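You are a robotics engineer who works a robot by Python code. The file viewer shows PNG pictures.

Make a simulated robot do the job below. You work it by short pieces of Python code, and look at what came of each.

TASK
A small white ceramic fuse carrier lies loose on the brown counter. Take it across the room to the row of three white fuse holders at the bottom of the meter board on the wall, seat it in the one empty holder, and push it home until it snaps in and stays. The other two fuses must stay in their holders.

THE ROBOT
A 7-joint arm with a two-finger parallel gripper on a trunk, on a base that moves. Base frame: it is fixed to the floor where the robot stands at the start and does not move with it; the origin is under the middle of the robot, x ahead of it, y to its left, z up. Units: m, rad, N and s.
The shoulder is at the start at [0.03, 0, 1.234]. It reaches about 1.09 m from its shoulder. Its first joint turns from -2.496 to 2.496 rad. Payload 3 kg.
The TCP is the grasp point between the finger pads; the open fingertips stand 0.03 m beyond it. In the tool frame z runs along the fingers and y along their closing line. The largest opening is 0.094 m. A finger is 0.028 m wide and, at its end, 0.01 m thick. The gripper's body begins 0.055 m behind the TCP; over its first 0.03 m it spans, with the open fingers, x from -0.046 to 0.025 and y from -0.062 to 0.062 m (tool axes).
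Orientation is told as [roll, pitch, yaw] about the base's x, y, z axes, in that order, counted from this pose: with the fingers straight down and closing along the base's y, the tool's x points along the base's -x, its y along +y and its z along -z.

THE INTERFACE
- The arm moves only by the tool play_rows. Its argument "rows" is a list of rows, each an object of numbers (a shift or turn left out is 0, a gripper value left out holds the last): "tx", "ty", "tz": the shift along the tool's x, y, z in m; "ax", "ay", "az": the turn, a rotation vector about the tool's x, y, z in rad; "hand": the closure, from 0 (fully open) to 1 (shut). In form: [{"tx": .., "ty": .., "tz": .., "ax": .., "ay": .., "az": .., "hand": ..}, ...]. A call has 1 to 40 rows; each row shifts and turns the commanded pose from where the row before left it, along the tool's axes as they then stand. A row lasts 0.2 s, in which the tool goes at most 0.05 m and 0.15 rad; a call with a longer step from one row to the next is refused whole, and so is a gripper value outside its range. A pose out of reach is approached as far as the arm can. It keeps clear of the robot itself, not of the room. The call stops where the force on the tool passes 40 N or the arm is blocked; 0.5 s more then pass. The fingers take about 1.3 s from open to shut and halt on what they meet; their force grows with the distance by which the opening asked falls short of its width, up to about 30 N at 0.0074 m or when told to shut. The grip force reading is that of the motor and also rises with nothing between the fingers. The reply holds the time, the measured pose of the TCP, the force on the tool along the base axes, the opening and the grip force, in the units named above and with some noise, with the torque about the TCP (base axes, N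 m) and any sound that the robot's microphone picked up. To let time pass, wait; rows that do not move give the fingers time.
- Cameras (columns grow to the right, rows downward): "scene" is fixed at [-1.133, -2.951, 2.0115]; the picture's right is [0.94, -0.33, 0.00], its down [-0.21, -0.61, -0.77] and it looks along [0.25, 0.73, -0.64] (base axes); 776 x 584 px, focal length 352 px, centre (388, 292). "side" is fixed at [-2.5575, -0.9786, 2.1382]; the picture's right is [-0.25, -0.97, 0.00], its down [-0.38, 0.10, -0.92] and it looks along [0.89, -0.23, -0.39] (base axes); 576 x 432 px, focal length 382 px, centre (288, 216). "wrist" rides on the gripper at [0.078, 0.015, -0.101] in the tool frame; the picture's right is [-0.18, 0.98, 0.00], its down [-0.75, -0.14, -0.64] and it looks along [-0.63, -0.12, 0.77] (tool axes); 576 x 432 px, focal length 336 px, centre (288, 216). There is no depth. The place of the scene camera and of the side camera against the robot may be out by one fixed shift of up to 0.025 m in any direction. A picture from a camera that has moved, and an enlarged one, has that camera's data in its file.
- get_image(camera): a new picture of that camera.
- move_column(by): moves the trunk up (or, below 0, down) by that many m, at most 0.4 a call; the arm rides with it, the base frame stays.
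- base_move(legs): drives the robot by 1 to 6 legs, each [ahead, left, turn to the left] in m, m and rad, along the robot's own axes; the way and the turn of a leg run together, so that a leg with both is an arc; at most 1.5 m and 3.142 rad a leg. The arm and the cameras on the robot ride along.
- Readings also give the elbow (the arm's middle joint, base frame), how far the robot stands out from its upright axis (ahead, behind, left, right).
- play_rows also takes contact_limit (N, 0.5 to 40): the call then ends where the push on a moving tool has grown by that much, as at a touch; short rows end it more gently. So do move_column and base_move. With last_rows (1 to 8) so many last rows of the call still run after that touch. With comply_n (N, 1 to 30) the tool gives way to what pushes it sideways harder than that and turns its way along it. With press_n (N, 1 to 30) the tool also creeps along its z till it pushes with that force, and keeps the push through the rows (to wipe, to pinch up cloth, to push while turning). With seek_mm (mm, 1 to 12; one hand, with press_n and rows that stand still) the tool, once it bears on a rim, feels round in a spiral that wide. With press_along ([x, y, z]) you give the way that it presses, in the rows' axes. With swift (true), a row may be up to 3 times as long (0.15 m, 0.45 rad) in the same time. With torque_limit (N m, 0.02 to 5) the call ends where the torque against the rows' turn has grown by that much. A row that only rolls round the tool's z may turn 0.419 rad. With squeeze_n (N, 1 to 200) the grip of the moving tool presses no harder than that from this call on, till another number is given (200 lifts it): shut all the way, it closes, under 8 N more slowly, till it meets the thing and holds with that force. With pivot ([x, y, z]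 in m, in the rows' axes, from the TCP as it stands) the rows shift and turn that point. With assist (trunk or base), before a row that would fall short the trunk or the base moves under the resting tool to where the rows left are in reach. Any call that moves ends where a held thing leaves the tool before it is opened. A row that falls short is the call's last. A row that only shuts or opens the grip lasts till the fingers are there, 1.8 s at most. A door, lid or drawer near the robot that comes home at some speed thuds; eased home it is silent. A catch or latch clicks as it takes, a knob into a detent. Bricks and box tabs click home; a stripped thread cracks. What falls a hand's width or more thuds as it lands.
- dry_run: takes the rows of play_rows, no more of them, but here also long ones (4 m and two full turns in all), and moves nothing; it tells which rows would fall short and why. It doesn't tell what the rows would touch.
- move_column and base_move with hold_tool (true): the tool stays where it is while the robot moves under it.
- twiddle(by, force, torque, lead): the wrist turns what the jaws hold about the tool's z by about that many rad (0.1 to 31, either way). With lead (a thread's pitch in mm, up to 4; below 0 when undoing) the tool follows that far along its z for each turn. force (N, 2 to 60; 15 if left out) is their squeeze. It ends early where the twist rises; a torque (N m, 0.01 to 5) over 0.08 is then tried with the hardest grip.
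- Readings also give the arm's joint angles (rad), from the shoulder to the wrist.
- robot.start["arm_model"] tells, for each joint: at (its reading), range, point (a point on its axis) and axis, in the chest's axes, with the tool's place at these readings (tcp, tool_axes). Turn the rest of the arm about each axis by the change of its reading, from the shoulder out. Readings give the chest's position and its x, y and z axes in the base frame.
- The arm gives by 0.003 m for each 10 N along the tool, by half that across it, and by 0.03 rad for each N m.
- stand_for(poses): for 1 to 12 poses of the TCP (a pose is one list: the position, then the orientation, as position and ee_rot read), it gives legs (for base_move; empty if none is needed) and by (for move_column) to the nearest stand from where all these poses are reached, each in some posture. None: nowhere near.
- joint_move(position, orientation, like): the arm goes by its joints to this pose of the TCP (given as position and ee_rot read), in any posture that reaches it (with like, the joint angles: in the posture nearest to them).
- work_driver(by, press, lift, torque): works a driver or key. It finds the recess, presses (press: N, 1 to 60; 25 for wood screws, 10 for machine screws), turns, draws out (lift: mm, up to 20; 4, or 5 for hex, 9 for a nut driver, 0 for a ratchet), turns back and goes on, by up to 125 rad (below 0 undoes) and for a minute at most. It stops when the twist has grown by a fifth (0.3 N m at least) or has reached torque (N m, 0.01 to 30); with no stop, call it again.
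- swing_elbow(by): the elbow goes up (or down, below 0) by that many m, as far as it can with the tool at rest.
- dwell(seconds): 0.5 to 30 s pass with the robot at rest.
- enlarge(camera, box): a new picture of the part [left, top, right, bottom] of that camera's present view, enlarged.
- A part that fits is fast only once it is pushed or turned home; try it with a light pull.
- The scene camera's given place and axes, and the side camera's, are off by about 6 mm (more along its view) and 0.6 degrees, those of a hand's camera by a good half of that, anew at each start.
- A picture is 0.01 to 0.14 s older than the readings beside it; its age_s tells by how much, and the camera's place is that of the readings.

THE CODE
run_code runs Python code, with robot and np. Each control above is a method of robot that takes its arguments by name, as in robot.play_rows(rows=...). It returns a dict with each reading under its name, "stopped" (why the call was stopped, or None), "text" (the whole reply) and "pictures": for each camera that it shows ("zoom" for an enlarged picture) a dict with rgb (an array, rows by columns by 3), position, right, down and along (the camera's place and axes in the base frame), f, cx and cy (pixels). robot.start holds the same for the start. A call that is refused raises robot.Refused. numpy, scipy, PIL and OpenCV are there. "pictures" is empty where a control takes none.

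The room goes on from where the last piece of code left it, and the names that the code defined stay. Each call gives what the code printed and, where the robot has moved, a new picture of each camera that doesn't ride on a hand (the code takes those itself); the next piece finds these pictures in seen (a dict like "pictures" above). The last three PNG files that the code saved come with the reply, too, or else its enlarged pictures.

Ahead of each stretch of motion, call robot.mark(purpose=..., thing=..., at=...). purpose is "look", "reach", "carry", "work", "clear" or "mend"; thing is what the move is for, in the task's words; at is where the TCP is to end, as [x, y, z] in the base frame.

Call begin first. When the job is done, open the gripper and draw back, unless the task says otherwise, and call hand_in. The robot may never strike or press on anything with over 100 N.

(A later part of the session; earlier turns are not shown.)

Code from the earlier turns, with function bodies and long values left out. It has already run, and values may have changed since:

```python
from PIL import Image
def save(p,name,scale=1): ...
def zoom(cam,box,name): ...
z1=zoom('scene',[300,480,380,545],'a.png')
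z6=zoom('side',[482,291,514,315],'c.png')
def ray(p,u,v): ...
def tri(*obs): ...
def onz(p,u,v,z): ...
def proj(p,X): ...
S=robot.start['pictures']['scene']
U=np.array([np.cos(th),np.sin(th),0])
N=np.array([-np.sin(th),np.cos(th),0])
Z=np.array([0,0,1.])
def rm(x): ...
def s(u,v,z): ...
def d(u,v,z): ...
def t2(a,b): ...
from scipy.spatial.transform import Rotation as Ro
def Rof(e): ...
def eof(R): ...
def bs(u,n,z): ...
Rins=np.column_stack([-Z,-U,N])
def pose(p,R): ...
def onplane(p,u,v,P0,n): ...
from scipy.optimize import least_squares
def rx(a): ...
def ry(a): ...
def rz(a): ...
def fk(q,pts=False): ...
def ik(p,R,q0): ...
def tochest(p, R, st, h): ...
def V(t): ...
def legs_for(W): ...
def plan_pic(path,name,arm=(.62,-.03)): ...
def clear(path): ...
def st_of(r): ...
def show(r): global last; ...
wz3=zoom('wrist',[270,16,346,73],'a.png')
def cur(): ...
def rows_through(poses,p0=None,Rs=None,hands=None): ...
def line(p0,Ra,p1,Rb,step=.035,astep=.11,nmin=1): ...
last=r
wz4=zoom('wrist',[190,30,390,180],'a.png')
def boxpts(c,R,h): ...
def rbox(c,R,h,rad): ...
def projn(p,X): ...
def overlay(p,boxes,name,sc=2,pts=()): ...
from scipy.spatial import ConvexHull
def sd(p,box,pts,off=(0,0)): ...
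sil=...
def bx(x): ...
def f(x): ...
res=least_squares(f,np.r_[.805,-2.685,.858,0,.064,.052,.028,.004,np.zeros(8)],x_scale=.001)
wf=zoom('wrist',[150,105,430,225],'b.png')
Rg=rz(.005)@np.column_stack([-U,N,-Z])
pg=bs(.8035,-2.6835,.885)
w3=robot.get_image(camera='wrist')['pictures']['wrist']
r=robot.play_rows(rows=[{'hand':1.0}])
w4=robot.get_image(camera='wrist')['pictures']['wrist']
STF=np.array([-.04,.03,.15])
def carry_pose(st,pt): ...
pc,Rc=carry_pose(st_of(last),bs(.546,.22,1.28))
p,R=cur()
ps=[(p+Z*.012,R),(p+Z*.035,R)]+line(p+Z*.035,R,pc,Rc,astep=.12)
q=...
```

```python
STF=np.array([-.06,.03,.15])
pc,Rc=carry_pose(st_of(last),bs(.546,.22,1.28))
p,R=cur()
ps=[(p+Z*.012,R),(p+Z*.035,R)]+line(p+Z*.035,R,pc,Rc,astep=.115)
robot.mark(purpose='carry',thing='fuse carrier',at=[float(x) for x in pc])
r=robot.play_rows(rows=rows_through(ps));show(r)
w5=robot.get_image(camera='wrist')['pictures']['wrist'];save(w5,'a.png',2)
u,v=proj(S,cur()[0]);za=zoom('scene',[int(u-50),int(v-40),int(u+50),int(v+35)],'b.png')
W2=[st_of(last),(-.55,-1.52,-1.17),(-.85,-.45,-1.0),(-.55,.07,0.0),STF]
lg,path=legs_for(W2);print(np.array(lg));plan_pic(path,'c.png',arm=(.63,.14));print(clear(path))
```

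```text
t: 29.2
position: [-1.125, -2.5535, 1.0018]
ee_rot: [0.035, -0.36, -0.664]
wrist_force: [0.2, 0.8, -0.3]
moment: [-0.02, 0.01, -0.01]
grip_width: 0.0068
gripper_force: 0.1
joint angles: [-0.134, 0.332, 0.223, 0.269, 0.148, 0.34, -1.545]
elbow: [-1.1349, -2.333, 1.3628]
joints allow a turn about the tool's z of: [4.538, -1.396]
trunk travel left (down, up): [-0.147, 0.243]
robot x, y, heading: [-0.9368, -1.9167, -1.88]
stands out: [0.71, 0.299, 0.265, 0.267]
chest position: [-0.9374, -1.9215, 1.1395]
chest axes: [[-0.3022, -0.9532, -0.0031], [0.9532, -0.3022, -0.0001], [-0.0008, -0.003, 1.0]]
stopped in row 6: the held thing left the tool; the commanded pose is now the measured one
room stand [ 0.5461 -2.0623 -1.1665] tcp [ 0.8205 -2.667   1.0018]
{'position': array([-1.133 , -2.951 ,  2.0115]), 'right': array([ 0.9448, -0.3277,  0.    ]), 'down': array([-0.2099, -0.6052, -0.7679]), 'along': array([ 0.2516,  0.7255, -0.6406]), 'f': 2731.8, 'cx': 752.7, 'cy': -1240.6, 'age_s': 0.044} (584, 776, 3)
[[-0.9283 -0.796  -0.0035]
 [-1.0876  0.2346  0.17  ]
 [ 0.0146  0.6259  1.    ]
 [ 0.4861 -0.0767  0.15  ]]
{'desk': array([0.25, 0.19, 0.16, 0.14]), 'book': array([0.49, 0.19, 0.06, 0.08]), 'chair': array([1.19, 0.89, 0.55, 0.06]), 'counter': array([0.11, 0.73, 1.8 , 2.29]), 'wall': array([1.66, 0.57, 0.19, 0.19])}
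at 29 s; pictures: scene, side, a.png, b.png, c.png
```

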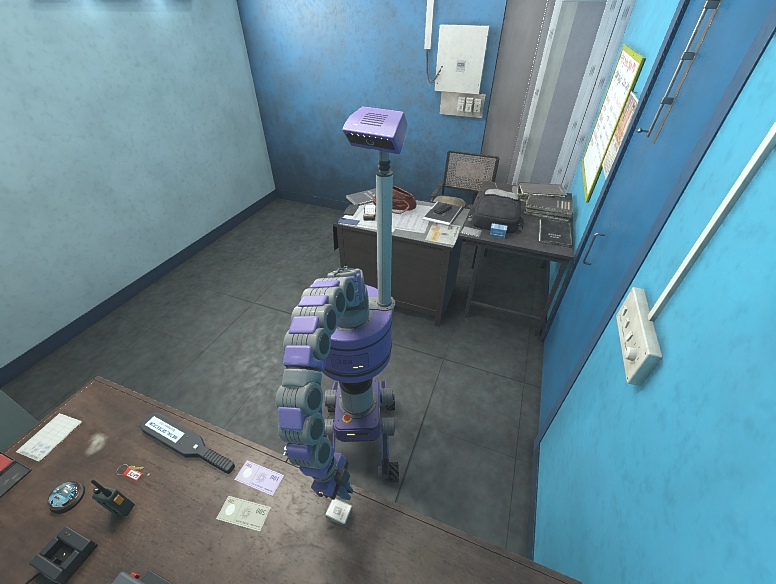

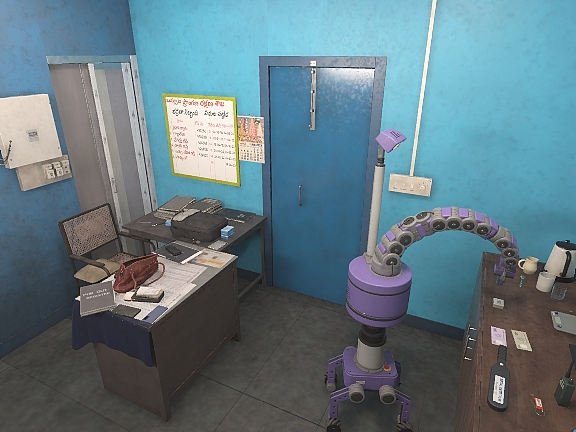

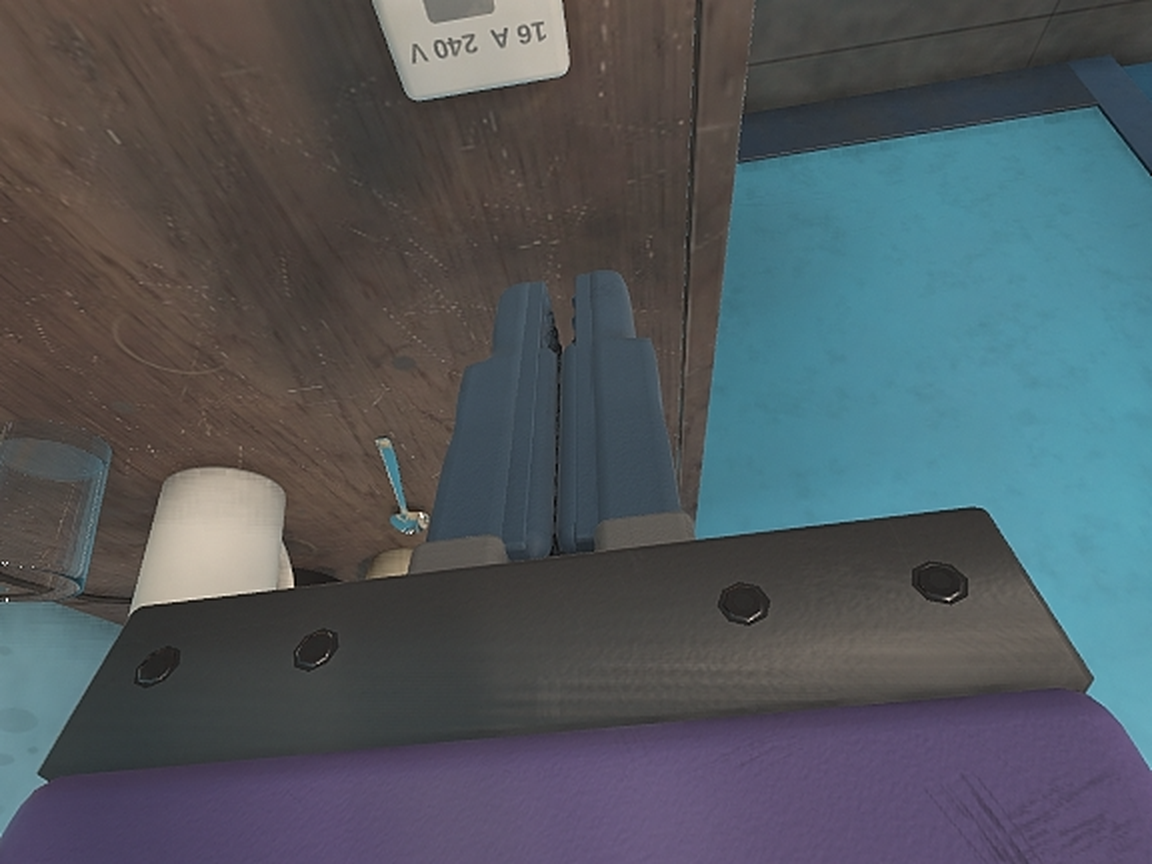

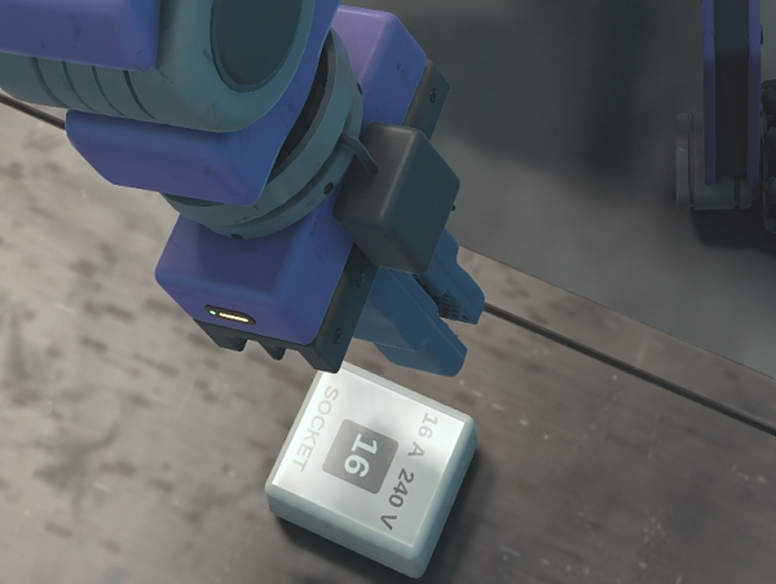

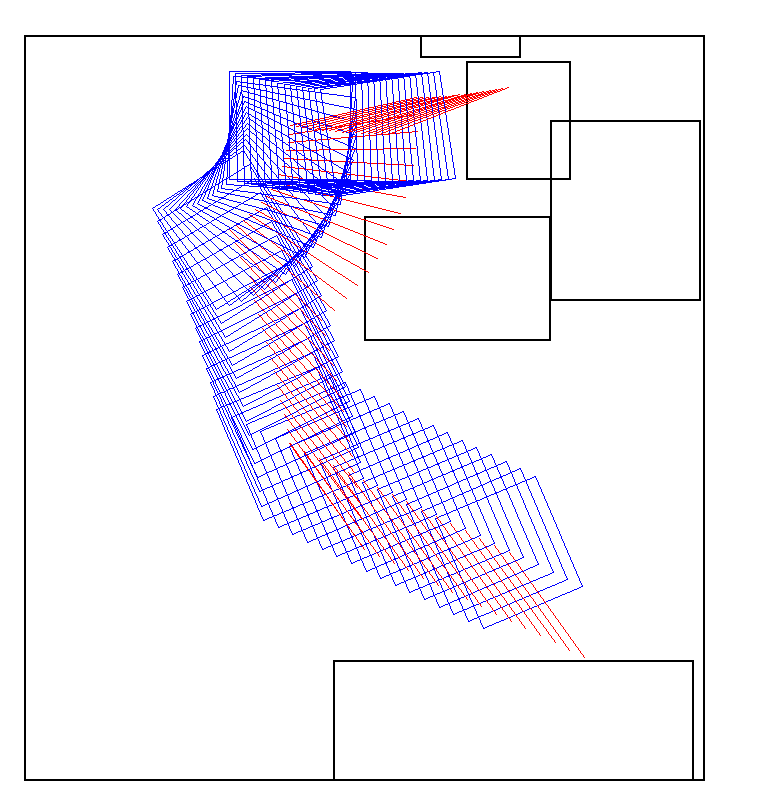

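```python
z6b=zoom('side',[482,291,514,315],'c.png');z1b=zoom('scene',[300,480,380,545],'c.png')
A=np.hstack([z6['rgb'],z6b['rgb']]);B=np.hstack([z1['rgb'][80:512,100:676],z1b['rgb'][80:512,100:676]])
Image.fromarray(np.vstack([A,B]).astype(np.uint8)).save('a.png')
wf2=zoom('wrist',[190,125,370,290],'b.png');save(wf2,'b.png',2)
Image.fromarray(w4['rgb'][70:300,120:450].astype(np.uint8)).resize((1320,920),Image.LANCZOS).save('c.png')
# rib ends in tool frame
def intool(p,pose,u,v,axis,val):
    o,dd=ray(p,u,v);o=pose[1].T@(o-pose[0]);dd=pose[1].T@dd;return o+dd*(val-o[axis])/dd[axis]
P2=(np.array([-1.1505,-2.5549,.9565]),Rof([-.001,0,-.702]))
for uv,x in[((140,545),.012),((115,530),.012),((220,715),-.012),((960,415),.012),((985,392),.012),((958,610),-.012)]:
    print(uv,intool(wf,P2,uv[0]/2,uv[1]/2,0,x))
for uv in[(165,388),(250,575),(120,525)]:print(uv,intool(wf,P2,uv[0]/2,uv[1]/2,1,-.04))
```

```text
{'position': array([-2.5575, -0.9786,  2.1382]), 'right': array([-0.2521, -0.9677,  0.    ]), 'down': array([-0.3794,  0.0988, -0.9199]), 'along': array([ 0.8902, -0.2319, -0.3921]), 'f': 6112.6, 'cx': -3072.0, 'cy': -1176.0, 'age_s': 0.039} (432, 576, 3)
{'position': array([-1.133 , -2.951 ,  2.0115]), 'right': array([ 0.9448, -0.3277,  0.    ]), 'down': array([-0.2099, -0.6052, -0.7679]), 'along': array([ 0.2516,  0.7255, -0.6406]), 'f': 3162.9, 'cx': 819.3, 'cy': -1689.1, 'age_s': 0.044} (584, 776, 3)
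{'position': array([-1.2035, -2.4767,  1.0682]), 'right': array([0.7327, 0.6735, 0.0973]), 'down': array([ 0.2764, -0.4252,  0.8619]), 'along': array([ 0.6219, -0.6046, -0.4976]), 'f': 878.5, 'cx': 308.9, 'cy': 238.3, 'age_s': 0.026} (432, 576, 3)
(140, 545) [ 0.012  -0.0362 -0.001 ]
(115, 530) [ 0.012  -0.0395  0.0022]
(220, 715) [-0.012  -0.0379  0.0023]
(960, 415) [ 0.012   0.0365 -0.0009]
(985, 392) [0.012  0.0393 0.0021]
(958, 610) [-0.012   0.0369  0.0024]
(165, 388) [ 0.0131 -0.04    0.0268]
(250, 575) [-0.0133 -0.04    0.0284]
(120, 525) [ 0.011  -0.04    0.0046]
at 29 s; pictures: a.png, b.png, c.png
```

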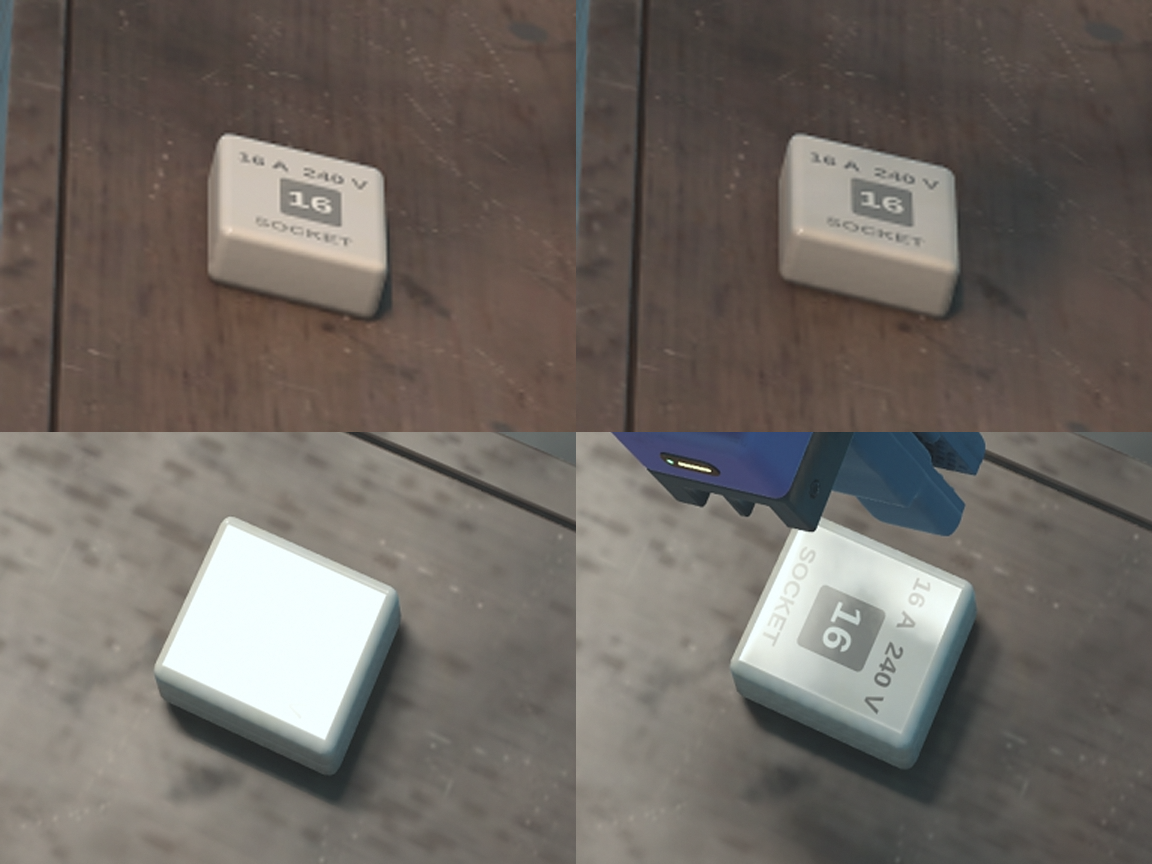

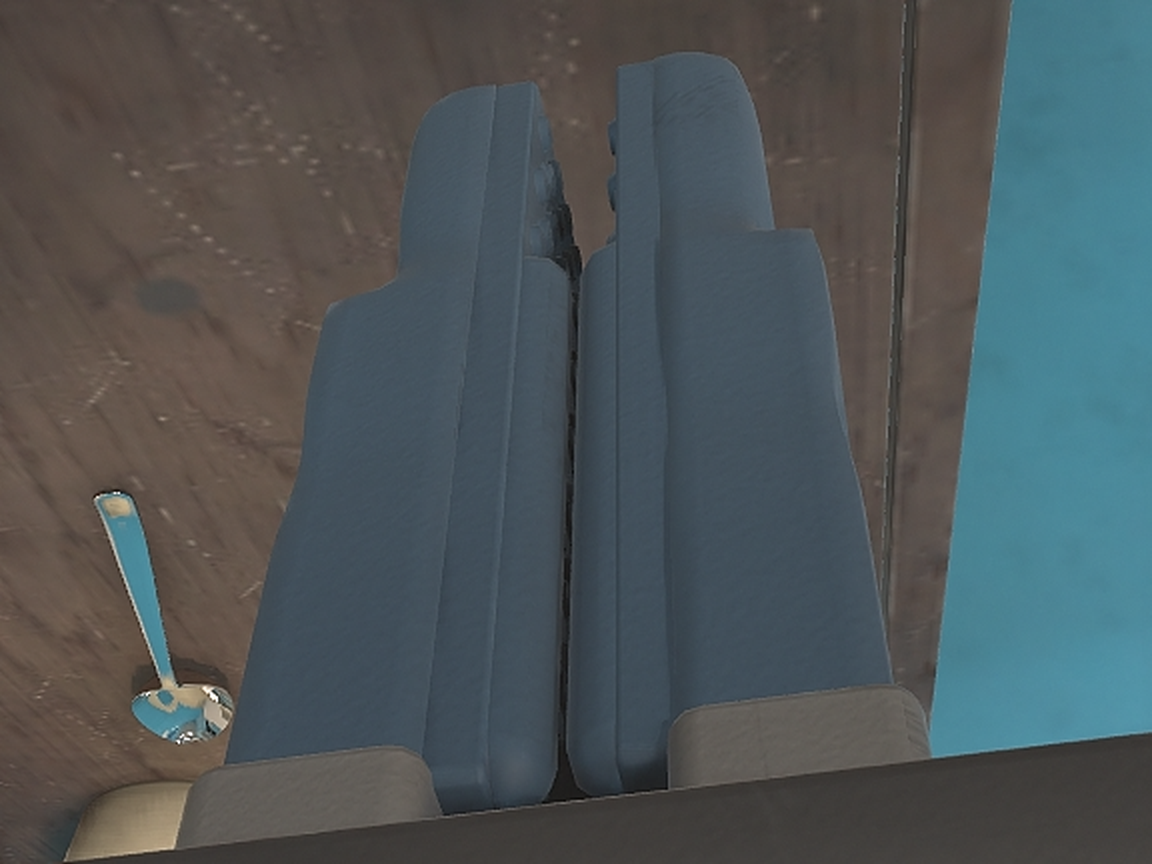

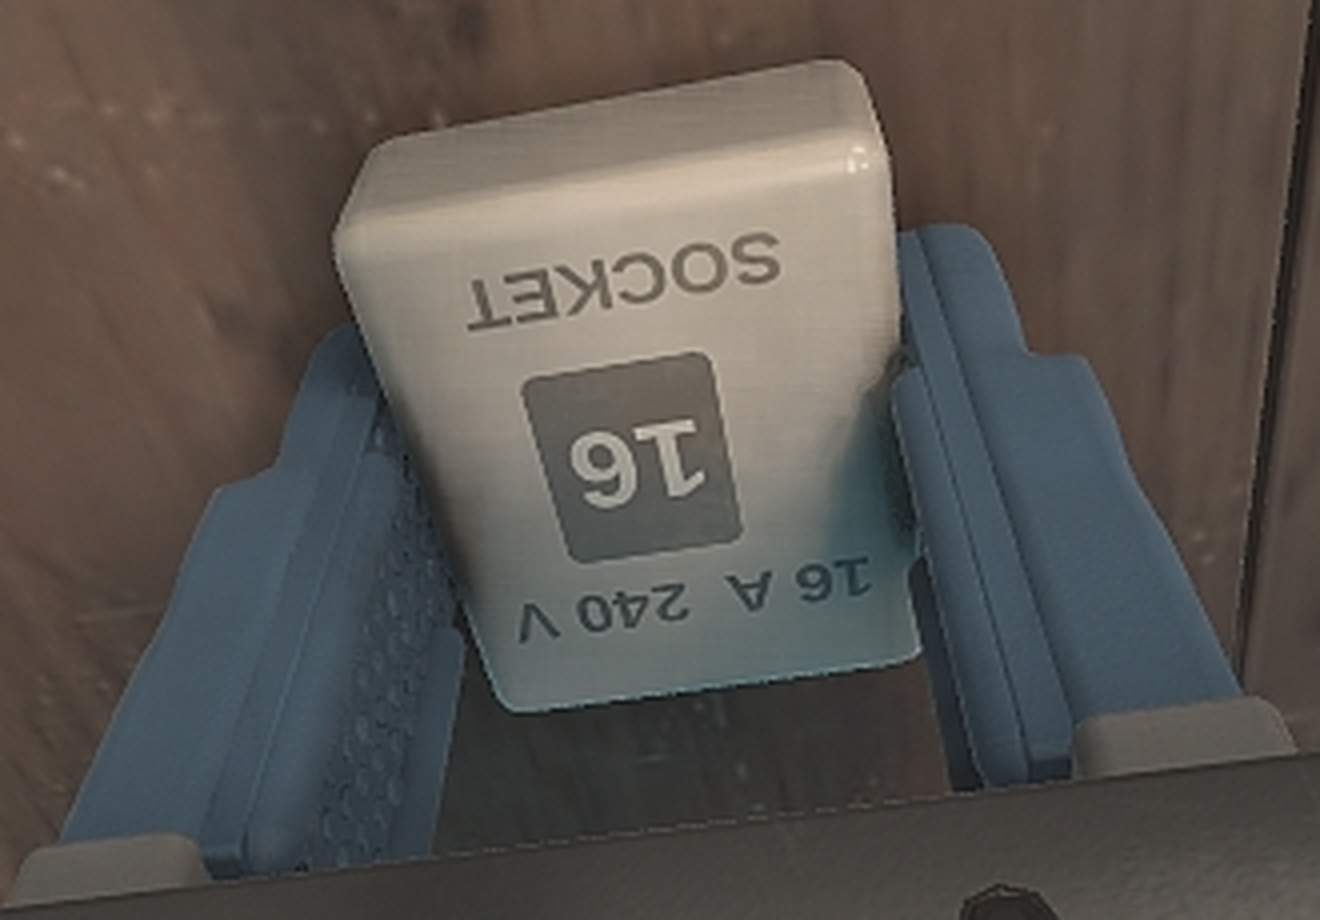

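```python
pg=bs(.8035,-2.682,.8812)
robot.mark(purpose='mend',thing='fuse carrier',at=[float(x) for x in pg])
ps=line(*cur(),pg+Z*.042,Rg,nmin=7)+[(pg+Z*h,Rg) for h in(.028,.015,.005,0)]
r=robot.play_rows(rows=rows_through(ps,hands=.22));show(r)
w6=robot.get_image(camera='wrist')['pictures']['wrist'];overlay(w6,[bx(res.x)],'a.png')
z10=zoom('side',[475,275,527,314],'b.png')
```

```text
t: 31.8
position: [-1.1478, -2.5535, 0.8813]
ee_rot: [-0.001, 0.0, -0.714]
wrist_force: [0.1, 0.1, 0.7]
moment: [0.01, 0.04, 0.02]
grip_width: 0.0732
gripper_force: 0.0
joint angles: [-0.072, 0.421, 0.068, 0.236, -0.052, 0.311, -1.196]
elbow: [-1.0949, -2.3949, 1.2754]
joints allow a turn about the tool's z of: [4.363, -1.745]
trunk travel left (down, up): [-0.147, 0.243]
robot x, y, heading: [-0.9368, -1.9168, -1.88]
stands out: [0.723, 0.299, 0.265, 0.267]
chest position: [-0.937, -1.9219, 1.1395]
chest axes: [[-0.3023, -0.9532, -0.0033], [0.9532, -0.3023, -0.0005], [-0.0005, -0.0033, 1.0]]
room stand [ 0.5461 -2.0624 -1.1665] tcp [ 0.8033 -2.6819  0.8813]
{'position': array([-2.5575, -0.9786,  2.1382]), 'right': array([-0.2521, -0.9677,  0.    ]), 'down': array([-0.3794,  0.0988, -0.9199]), 'along': array([ 0.8902, -0.2319, -0.3921]), 'f': 4231.8, 'cx': -2071.4, 'cy': -653.5, 'age_s': 0.013} (432, 576, 3)
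at 32 s; pictures: scene, side, a.png, b.png
```

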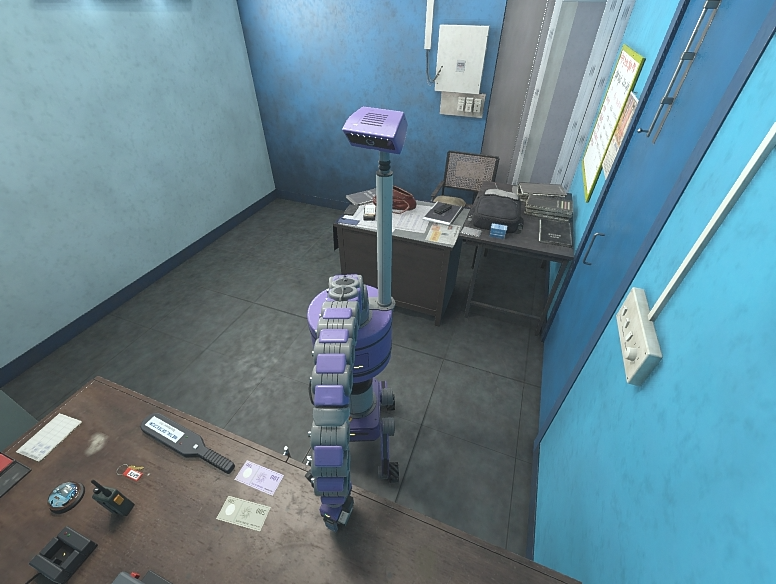

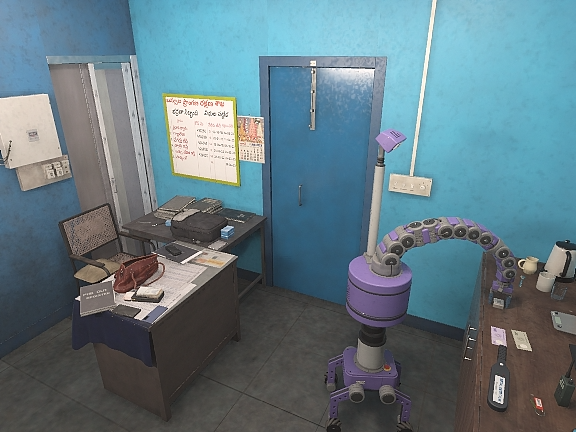

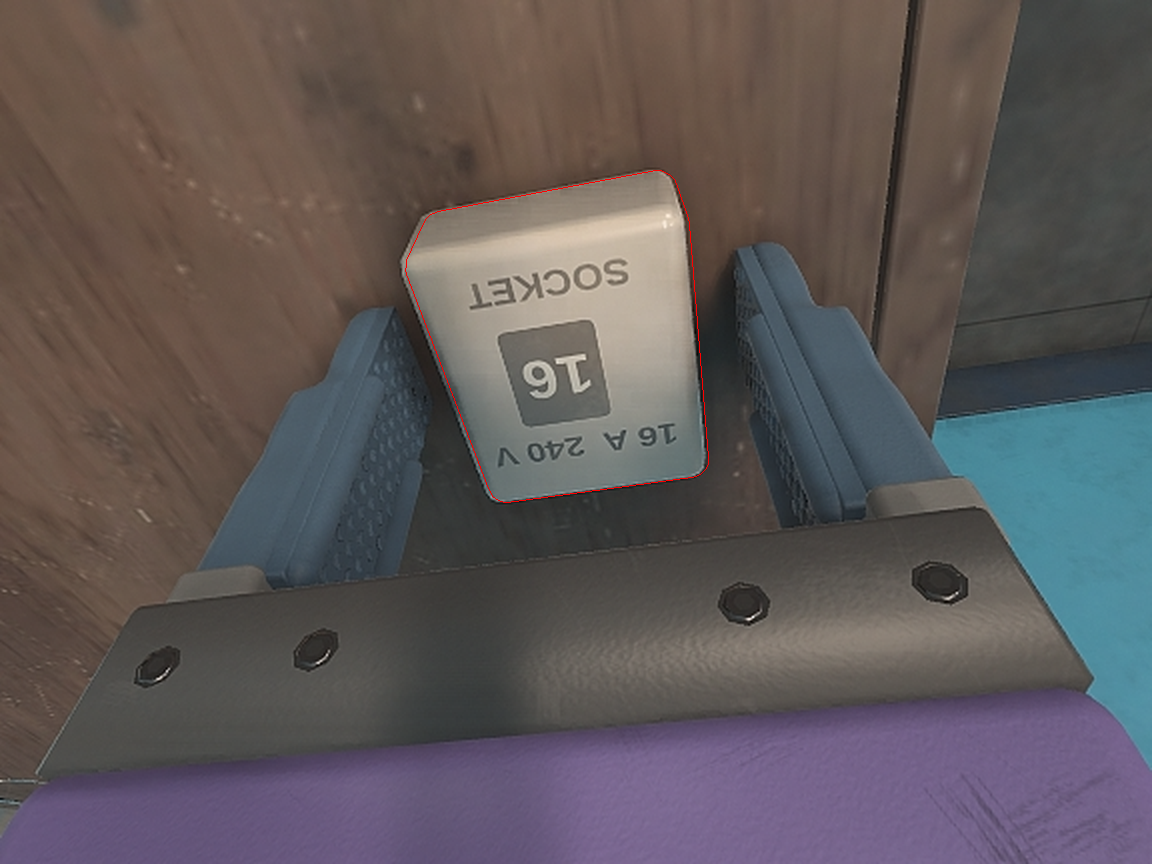

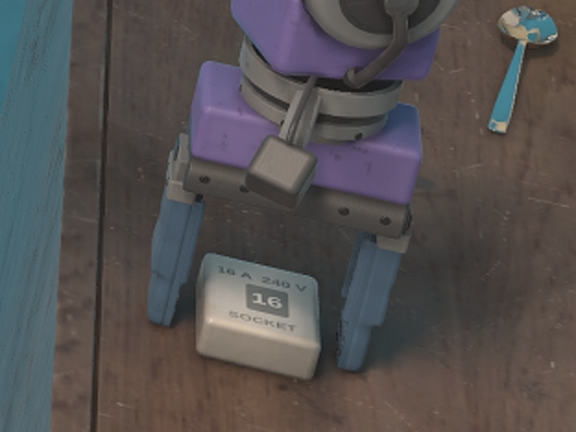

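```python
robot.mark(purpose='mend',thing='fuse carrier',at=[float(x) for x in pg+Z*.012])
r=robot.play_rows(rows=[{'hand':1.0}]);show(r)
w7=robot.get_image(camera='wrist')['pictures']['wrist']
r=robot.play_rows(rows=[{'tz':-.003,'hand':1.0}]*4+[{'hand':1.0}]*2);show(r)
w8=robot.get_image(camera='wrist')['pictures']['wrist']
Image.fromarray(np.hstack([w7['rgb'][50:300,130:430],w8['rgb'][50:300,130:430]]).astype(np.uint8)).resize((1500,625),Image.LANCZOS).save('a.png')
z11=zoom('side',[475,275,527,314],'b.png')
```

```text
t: 33.0
position: [-1.1474, -2.5533, 0.8811]
ee_rot: [0.0, 0.004, -0.713]
wrist_force: [-0.5, 0.3, -0.9]
mean force: [0.24, 0.15, 0.11]
moment: [0.02, 0.0, 0.01]
grip_width: 0.0513
gripper_force: 29.6
joint angles: [-0.072, 0.421, 0.068, 0.236, -0.052, 0.311, -1.192]
elbow: [-1.0949, -2.3949, 1.2754]
joints allow a turn about the tool's z of: [4.363, -1.745]
trunk travel left (down, up): [-0.147, 0.243]
robot x, y, heading: [-0.9368, -1.9168, -1.88]
stands out: [0.723, 0.299, 0.265, 0.267]
chest position: [-0.9371, -1.9219, 1.1395]
chest axes: [[-0.3023, -0.9532, -0.0033], [0.9532, -0.3023, -0.0005], [-0.0005, -0.0033, 1.0]]
room stand [ 0.5461 -2.0624 -1.1665] tcp [ 0.8034 -2.6815  0.8811]
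t: 34.3
position: [-1.1463, -2.552, 0.8944]
ee_rot: [0.0, 0.004, -0.713]
wrist_force: [1.0, 0.1, -0.7]
mean force: [-0.32, 0.21, -0.78]
moment: [0.02, 0.02, 0.03]
grip_width: 0.0513
gripper_force: 29.6
joint angles: [-0.07, 0.412, 0.066, 0.237, -0.056, 0.316, -1.19]
elbow: [-1.0908, -2.3937, 1.2879]
joints allow a turn about the tool's z of: [4.363, -1.745]
trunk travel left (down, up): [-0.147, 0.243]
robot x, y, heading: [-0.9368, -1.9168, -1.88]
stands out: [0.723, 0.299, 0.265, 0.267]
chest position: [-0.937, -1.9219, 1.1395]
chest axes: [[-0.3023, -0.9532, -0.0032], [0.9532, -0.3023, -0.0005], [-0.0005, -0.0032, 1.0]]
room stand [ 0.5461 -2.0624 -1.1665] tcp [ 0.8034 -2.6798  0.8944]
{'position': array([-2.5575, -0.9786,  2.1382]), 'right': array([-0.2521, -0.9677,  0.    ]), 'down': array([-0.3794,  0.0988, -0.9199]), 'along': array([ 0.8902, -0.2319, -0.3921]), 'f': 4231.8, 'cx': -2071.4, 'cy': -653.5, 'age_s': 0.02} (432, 576, 3)
at 34 s; pictures: scene, side, a.png, b.png
```

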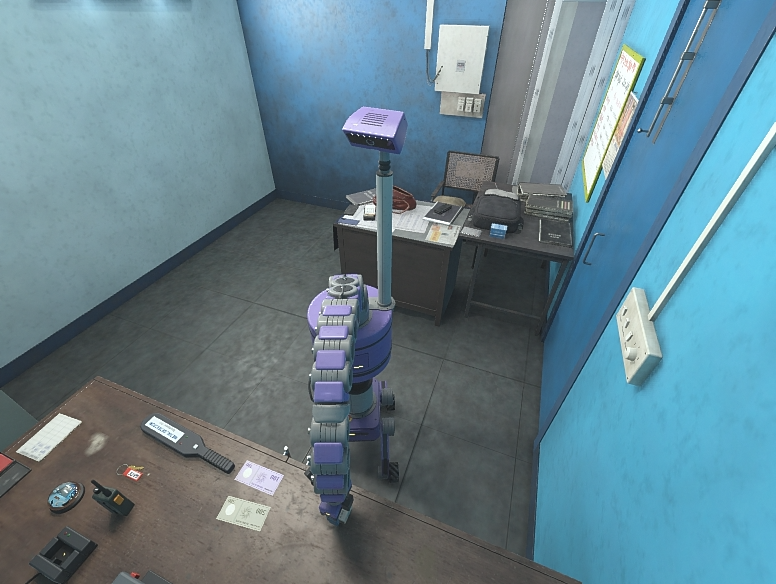

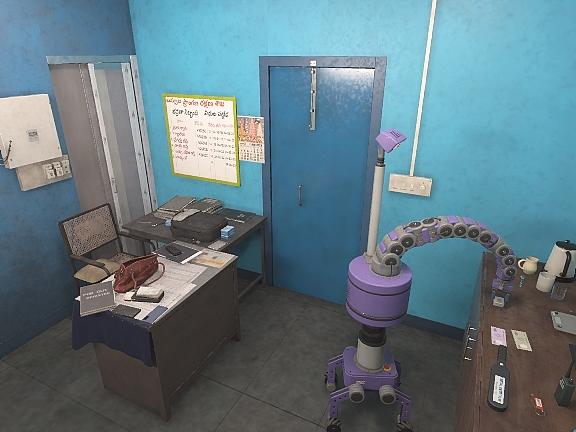

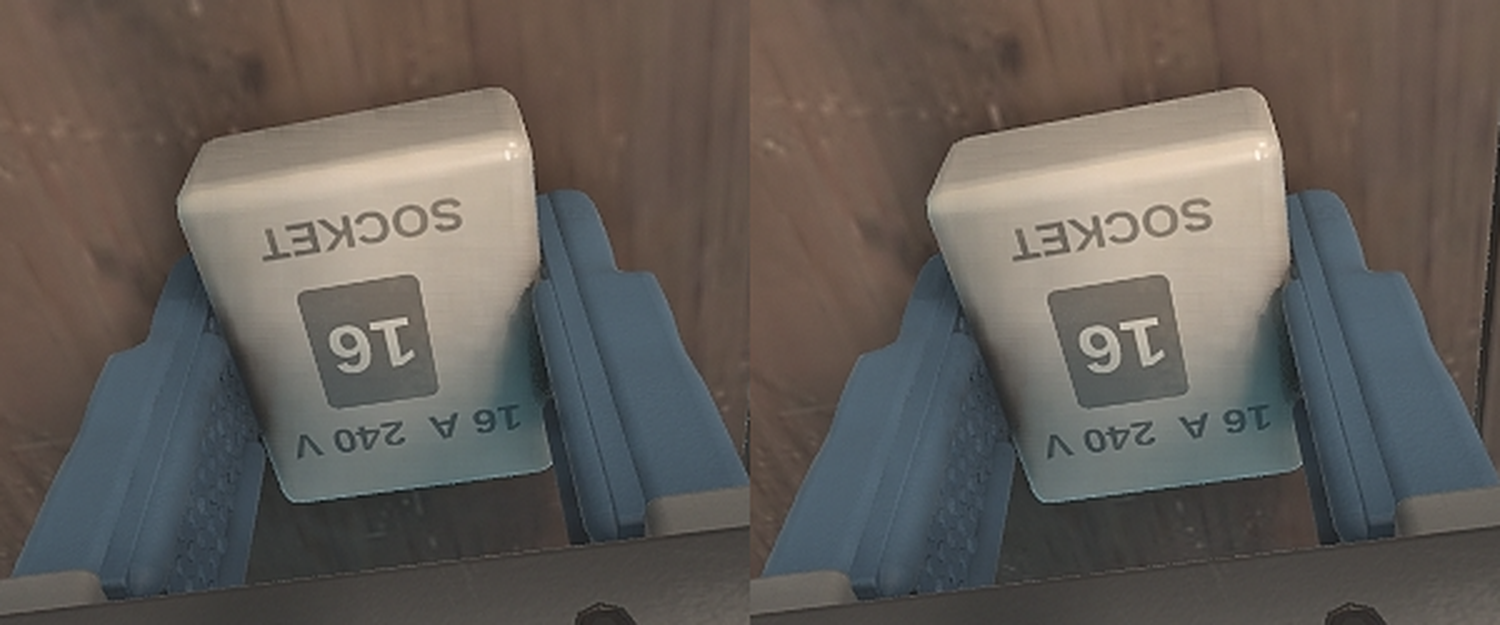

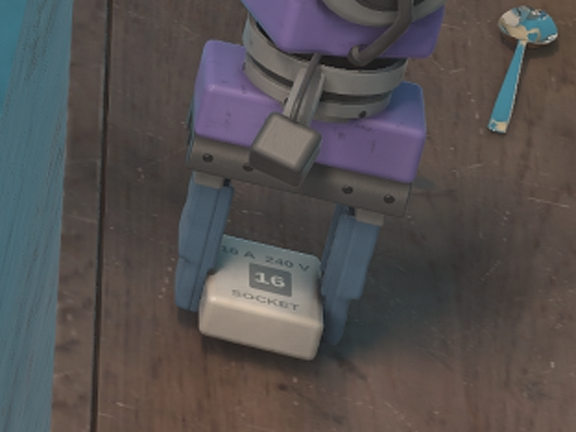

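```python
def ease(p0,Ra,p1,Rb,n,rdelay=0.):
    rv=Ro.from_matrix(Ra.T@Rb).as_rotvec();o=[]
    for k in range(1,n+1):
        t=k/n;a=(1-np.cos(np.pi*t))/2;b=(1-np.cos(np.pi*max(0,(t-rdelay)/(1-rdelay))))/2
        o.append((p0+(p1-p0)*a,Ra@Ro.from_rotvec(rv*b).as_matrix()))
    return o
pc,Rc=carry_pose(st_of(last),bs(.546,.22,1.28))
rows=rows_through(ease(*cur(),pc,Rc,26,.12),hands=1.0)
dr_=robot.dry_run(rows=rows)['text'];print(dr_)
if dr_.startswith('every'):
    robot.mark(purpose='carry',thing='fuse carrier',at=[float(x) for x in pc])
    r=robot.play_rows(rows=rows);show(r)
w9=robot.get_image(camera='wrist')['pictures']['wrist']
def cmpw(a,b,name):Image.fromarray(np.hstack([a['rgb'][50:300,130:430],b['rgb'][50:300,130:430]]).astype(np.uint8)).resize((1500,625),Image.LANCZOS).save(name)
cmpw(w8,w9,'a.png')
u,v=proj(S,cur()[0]);za=zoom('scene',[int(u-50),int(v-40),int(u+50),int(v+35)],'b.png')
```

```text
every row is in reach
t: 40.6
position: [-1.0366, -2.5426, 1.2794]
ee_rot: [-3.135, -1.564, 2.682]
wrist_force: [-0.1, 0.5, -1.8]
moment: [0.02, 0.03, 0.01]
grip_width: 0.0513
gripper_force: 29.6
joint angles: [-0.241, 0.257, 0.497, 0.274, 0.819, 0.541, -2.028]
elbow: [-1.1981, -2.2358, 1.3771]
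joints allow a turn about the tool's z of: [5.061, -1.047]
trunk travel left (down, up): [-0.147, 0.243]
robot x, y, heading: [-0.9368, -1.9168, -1.88]
stands out: [0.666, 0.3, 0.265, 0.267]
chest position: [-0.9363, -1.9212, 1.1391]
chest axes: [[-0.3023, -0.9532, -0.0026], [0.9532, -0.3023, 0.0001], [-0.0009, -0.0025, 1.0]]
room stand [ 0.5461 -2.0624 -1.1665] tcp [ 0.8802 -2.6009  1.2794]
{'position': array([-1.133 , -2.951 ,  2.0115]), 'right': array([ 0.9448, -0.3277,  0.    ]), 'down': array([-0.2099, -0.6052, -0.7679]), 'along': array([ 0.2516,  0.7255, -0.6406]), 'f': 2731.8, 'cx': 543.2, 'cy': -705.2, 'age_s': 0.043} (584, 776, 3)
at 41 s; pictures: scene, side, a.png, b.png
```

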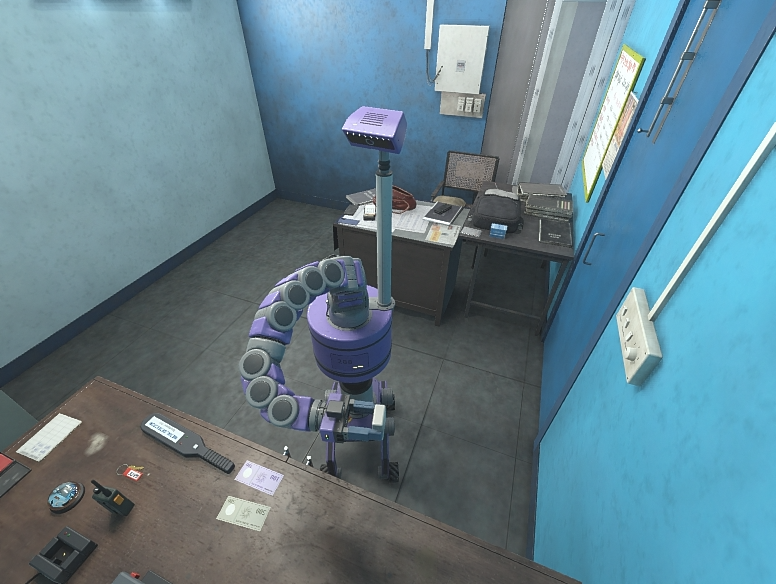

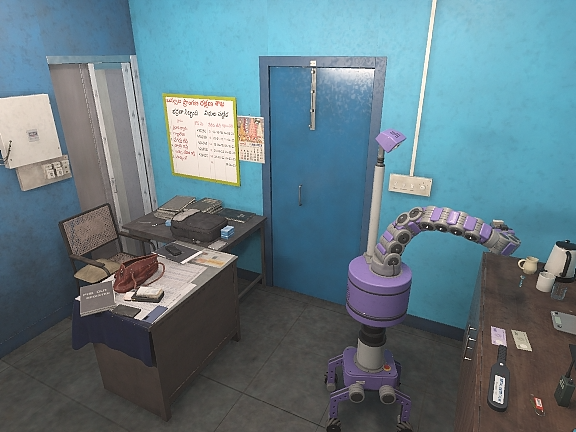

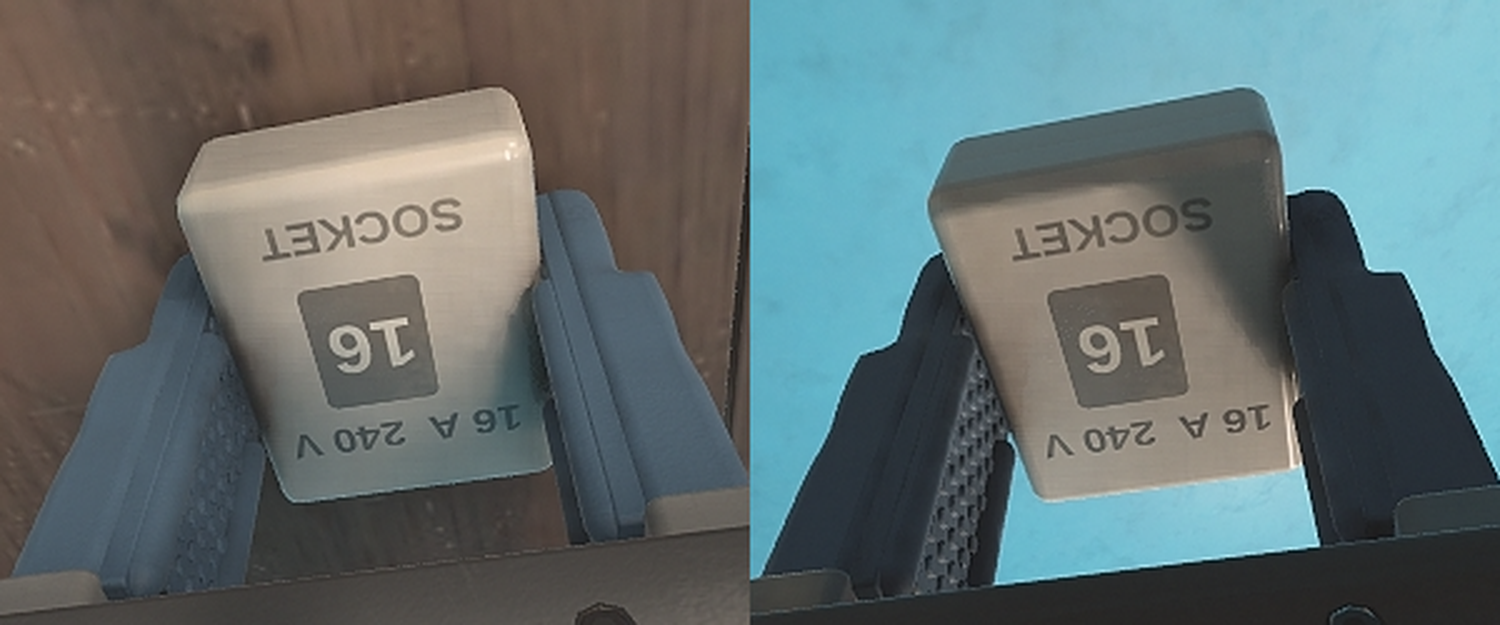

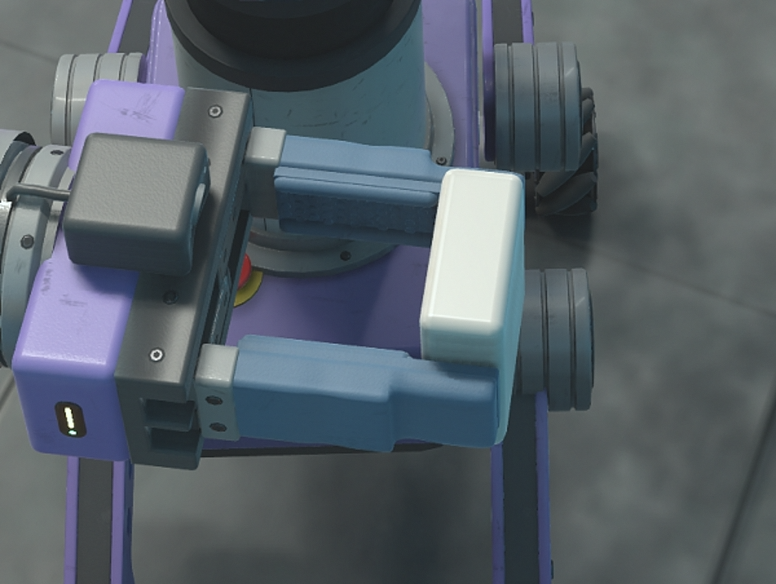

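```python
wh=robot.enlarge(camera='wrist',box=[150,70,410,265])['pictures']['zoom'];ph=cur()
W2=[st_of(last),(-.55,-1.52,-1.17),(-.86,-.45,-1.0),(-.58,.07,0.0)]
lg,path=legs_for(W2);print(np.array(lg));print(clear(path))
robot.mark(purpose='carry',thing='fuse carrier',at=[float(x) for x in bs(.546,.22,1.28)])
r=robot.base_move(legs=lg);show(r)
w10=robot.get_image(camera='wrist')['pictures']['wrist'];cmpw(w8,w10,'a.png')
l2,path=legs_for([st_of(r),STF]);print(l2,clear(path))
```

```text
[[-0.9284 -0.796  -0.0035]
 [-1.0923  0.2257  0.17  ]
 [-0.0037  0.6159  1.    ]]
{'desk': array([0.25, 0.2 , 0.19]), 'book': array([0.49, 0.2 , 0.08]), 'chair': array([1.19, 0.9 , 0.58]), 'counter': array([0.11, 0.73, 1.81]), 'wall': array([1.66, 0.57, 0.19])}
t: 55.6
position: [0.1506, 0.096, 1.2803]
ee_rot: [-3.13, -1.564, -2.444]
wrist_force: [-0.1, 0.0, -1.3]
moment: [-0.01, 0.05, 0.04]
grip_width: 0.0513
gripper_force: 29.7
joint angles: [-0.241, 0.257, 0.497, 0.272, 0.82, 0.541, -2.028]
elbow: [-0.1937, 0.0653, 1.3786]
trunk travel left (down, up): [-0.147, 0.243]
robot x, y, heading: [-0.3836, 0.4281, -0.71]
stands out: [0.667, 0.298, 0.257, 0.267]
chest position: [-0.3824, 0.431, 1.1398]
chest axes: [[0.7575, -0.6528, -0.0027], [0.6528, 0.7575, 0.0002], [0.0019, -0.0019, 1.0]]
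cut short: leg 3
room stand [-0.5702  0.0726  0.0035] tcp [0.051  0.1711 1.2803]
[[0.5058946016161389, -0.0816995658026174, 0.14654950616593396]] {'desk': array([0.14]), 'book': array([0.08]), 'chair': array([0.06]), 'counter': array([2.29]), 'wall': array([0.19])}
at 56 s; pictures: scene, side, a.png
```

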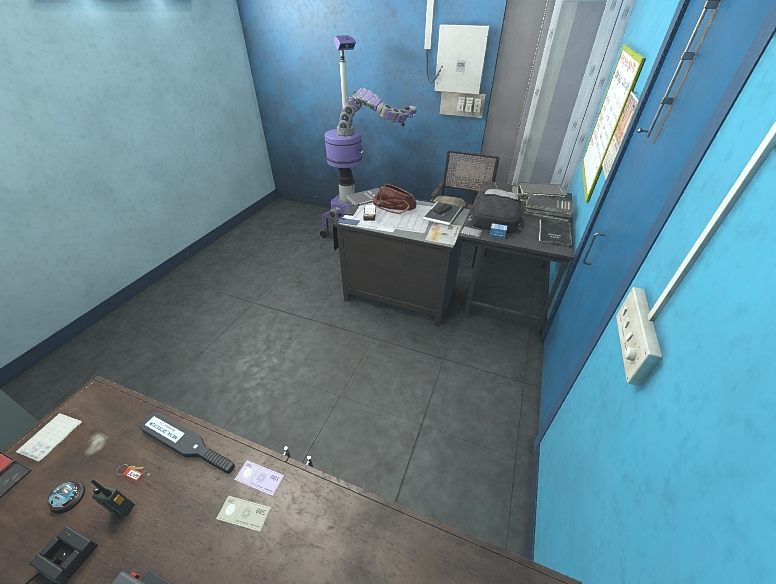

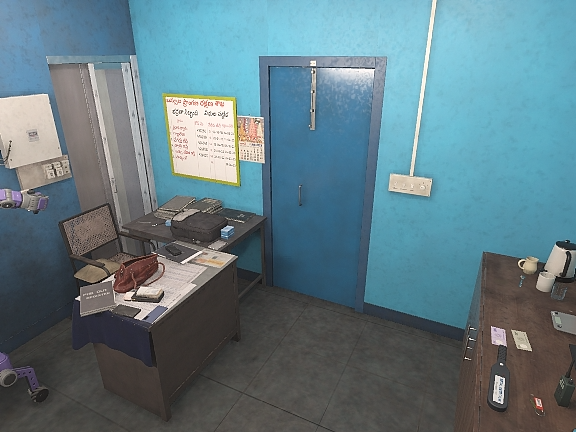

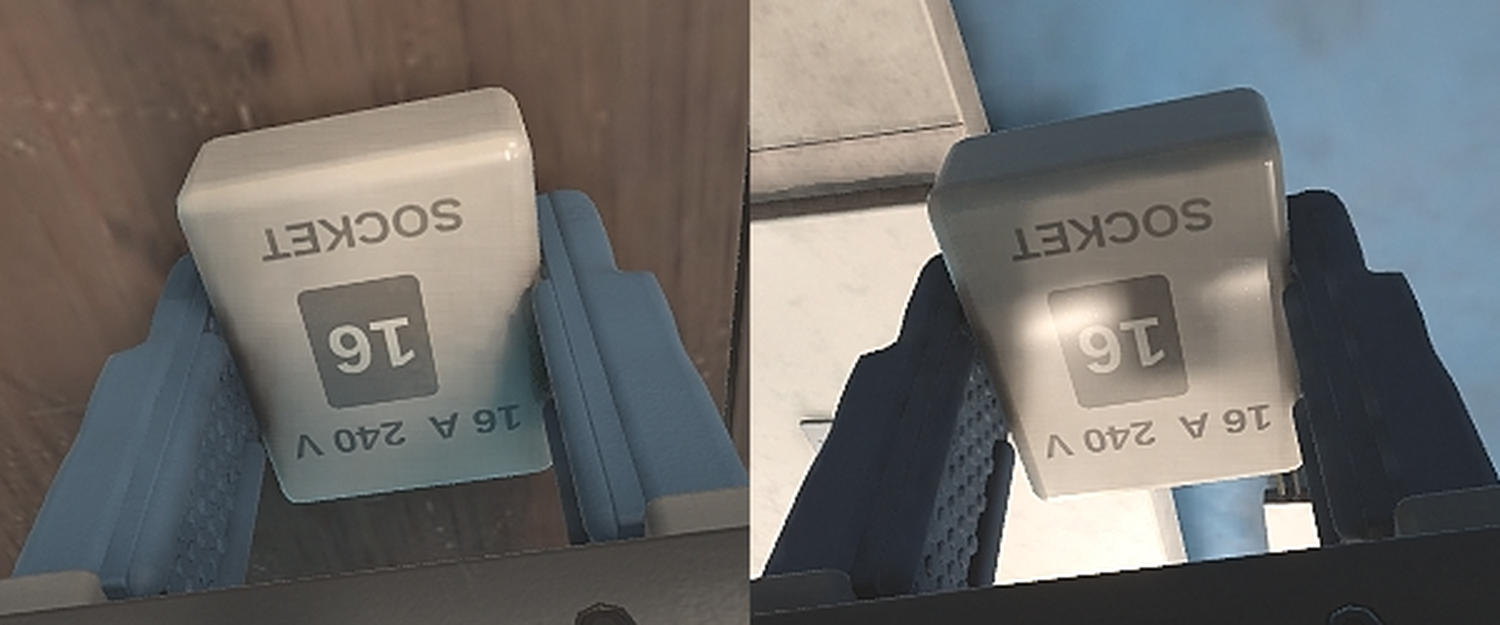

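```python
r=robot.base_move(legs=l2);show(r)
w11=robot.get_image(camera='wrist')['pictures']['wrist'];save(w11,'a.png',2);p11=cur()
wz5=zoom('wrist',[220,20,480,215],'b.png');save(wz5,'b.png',2)
```

```text
t: 58.8
position: [0.5499, -0.1863, 1.2792]
ee_rot: [-3.115, -1.563, -2.307]
wrist_force: [0.3, 0.9, 0.2]
moment: [0.0, -0.01, 0.04]
grip_width: 0.0513
gripper_force: 30.0
joint angles: [-0.241, 0.257, 0.497, 0.272, 0.819, 0.541, -2.028]
elbow: [0.2133, -0.2622, 1.3803]
trunk travel left (down, up): [-0.147, 0.243]
robot x, y, heading: [-0.0263, 0.0729, -0.561]
stands out: [0.666, 0.293, 0.258, 0.271]
chest position: [-0.0267, 0.0676, 1.1402]
chest axes: [[0.8462, -0.5328, -0.0029], [0.5328, 0.8462, 0.0002], [0.0024, -0.0018, 1.0]]
room stand [-0.0676  0.0379  0.1525] tcp [0.5377 0.219  1.2792]
{'position': array([ 0.4728, -0.2531,  1.2007]), 'right': array([-0.7455,  0.641 ,  0.1831]), 'down': array([-0.3161, -0.5818,  0.7494]), 'along': array([0.5868, 0.5007, 0.6364]), 'f': 743.4, 'cx': 150.6, 'cy': 434.2, 'age_s': 0.02} (432, 576, 3)
at 59 s; pictures: scene, side, a.png, b.png
```

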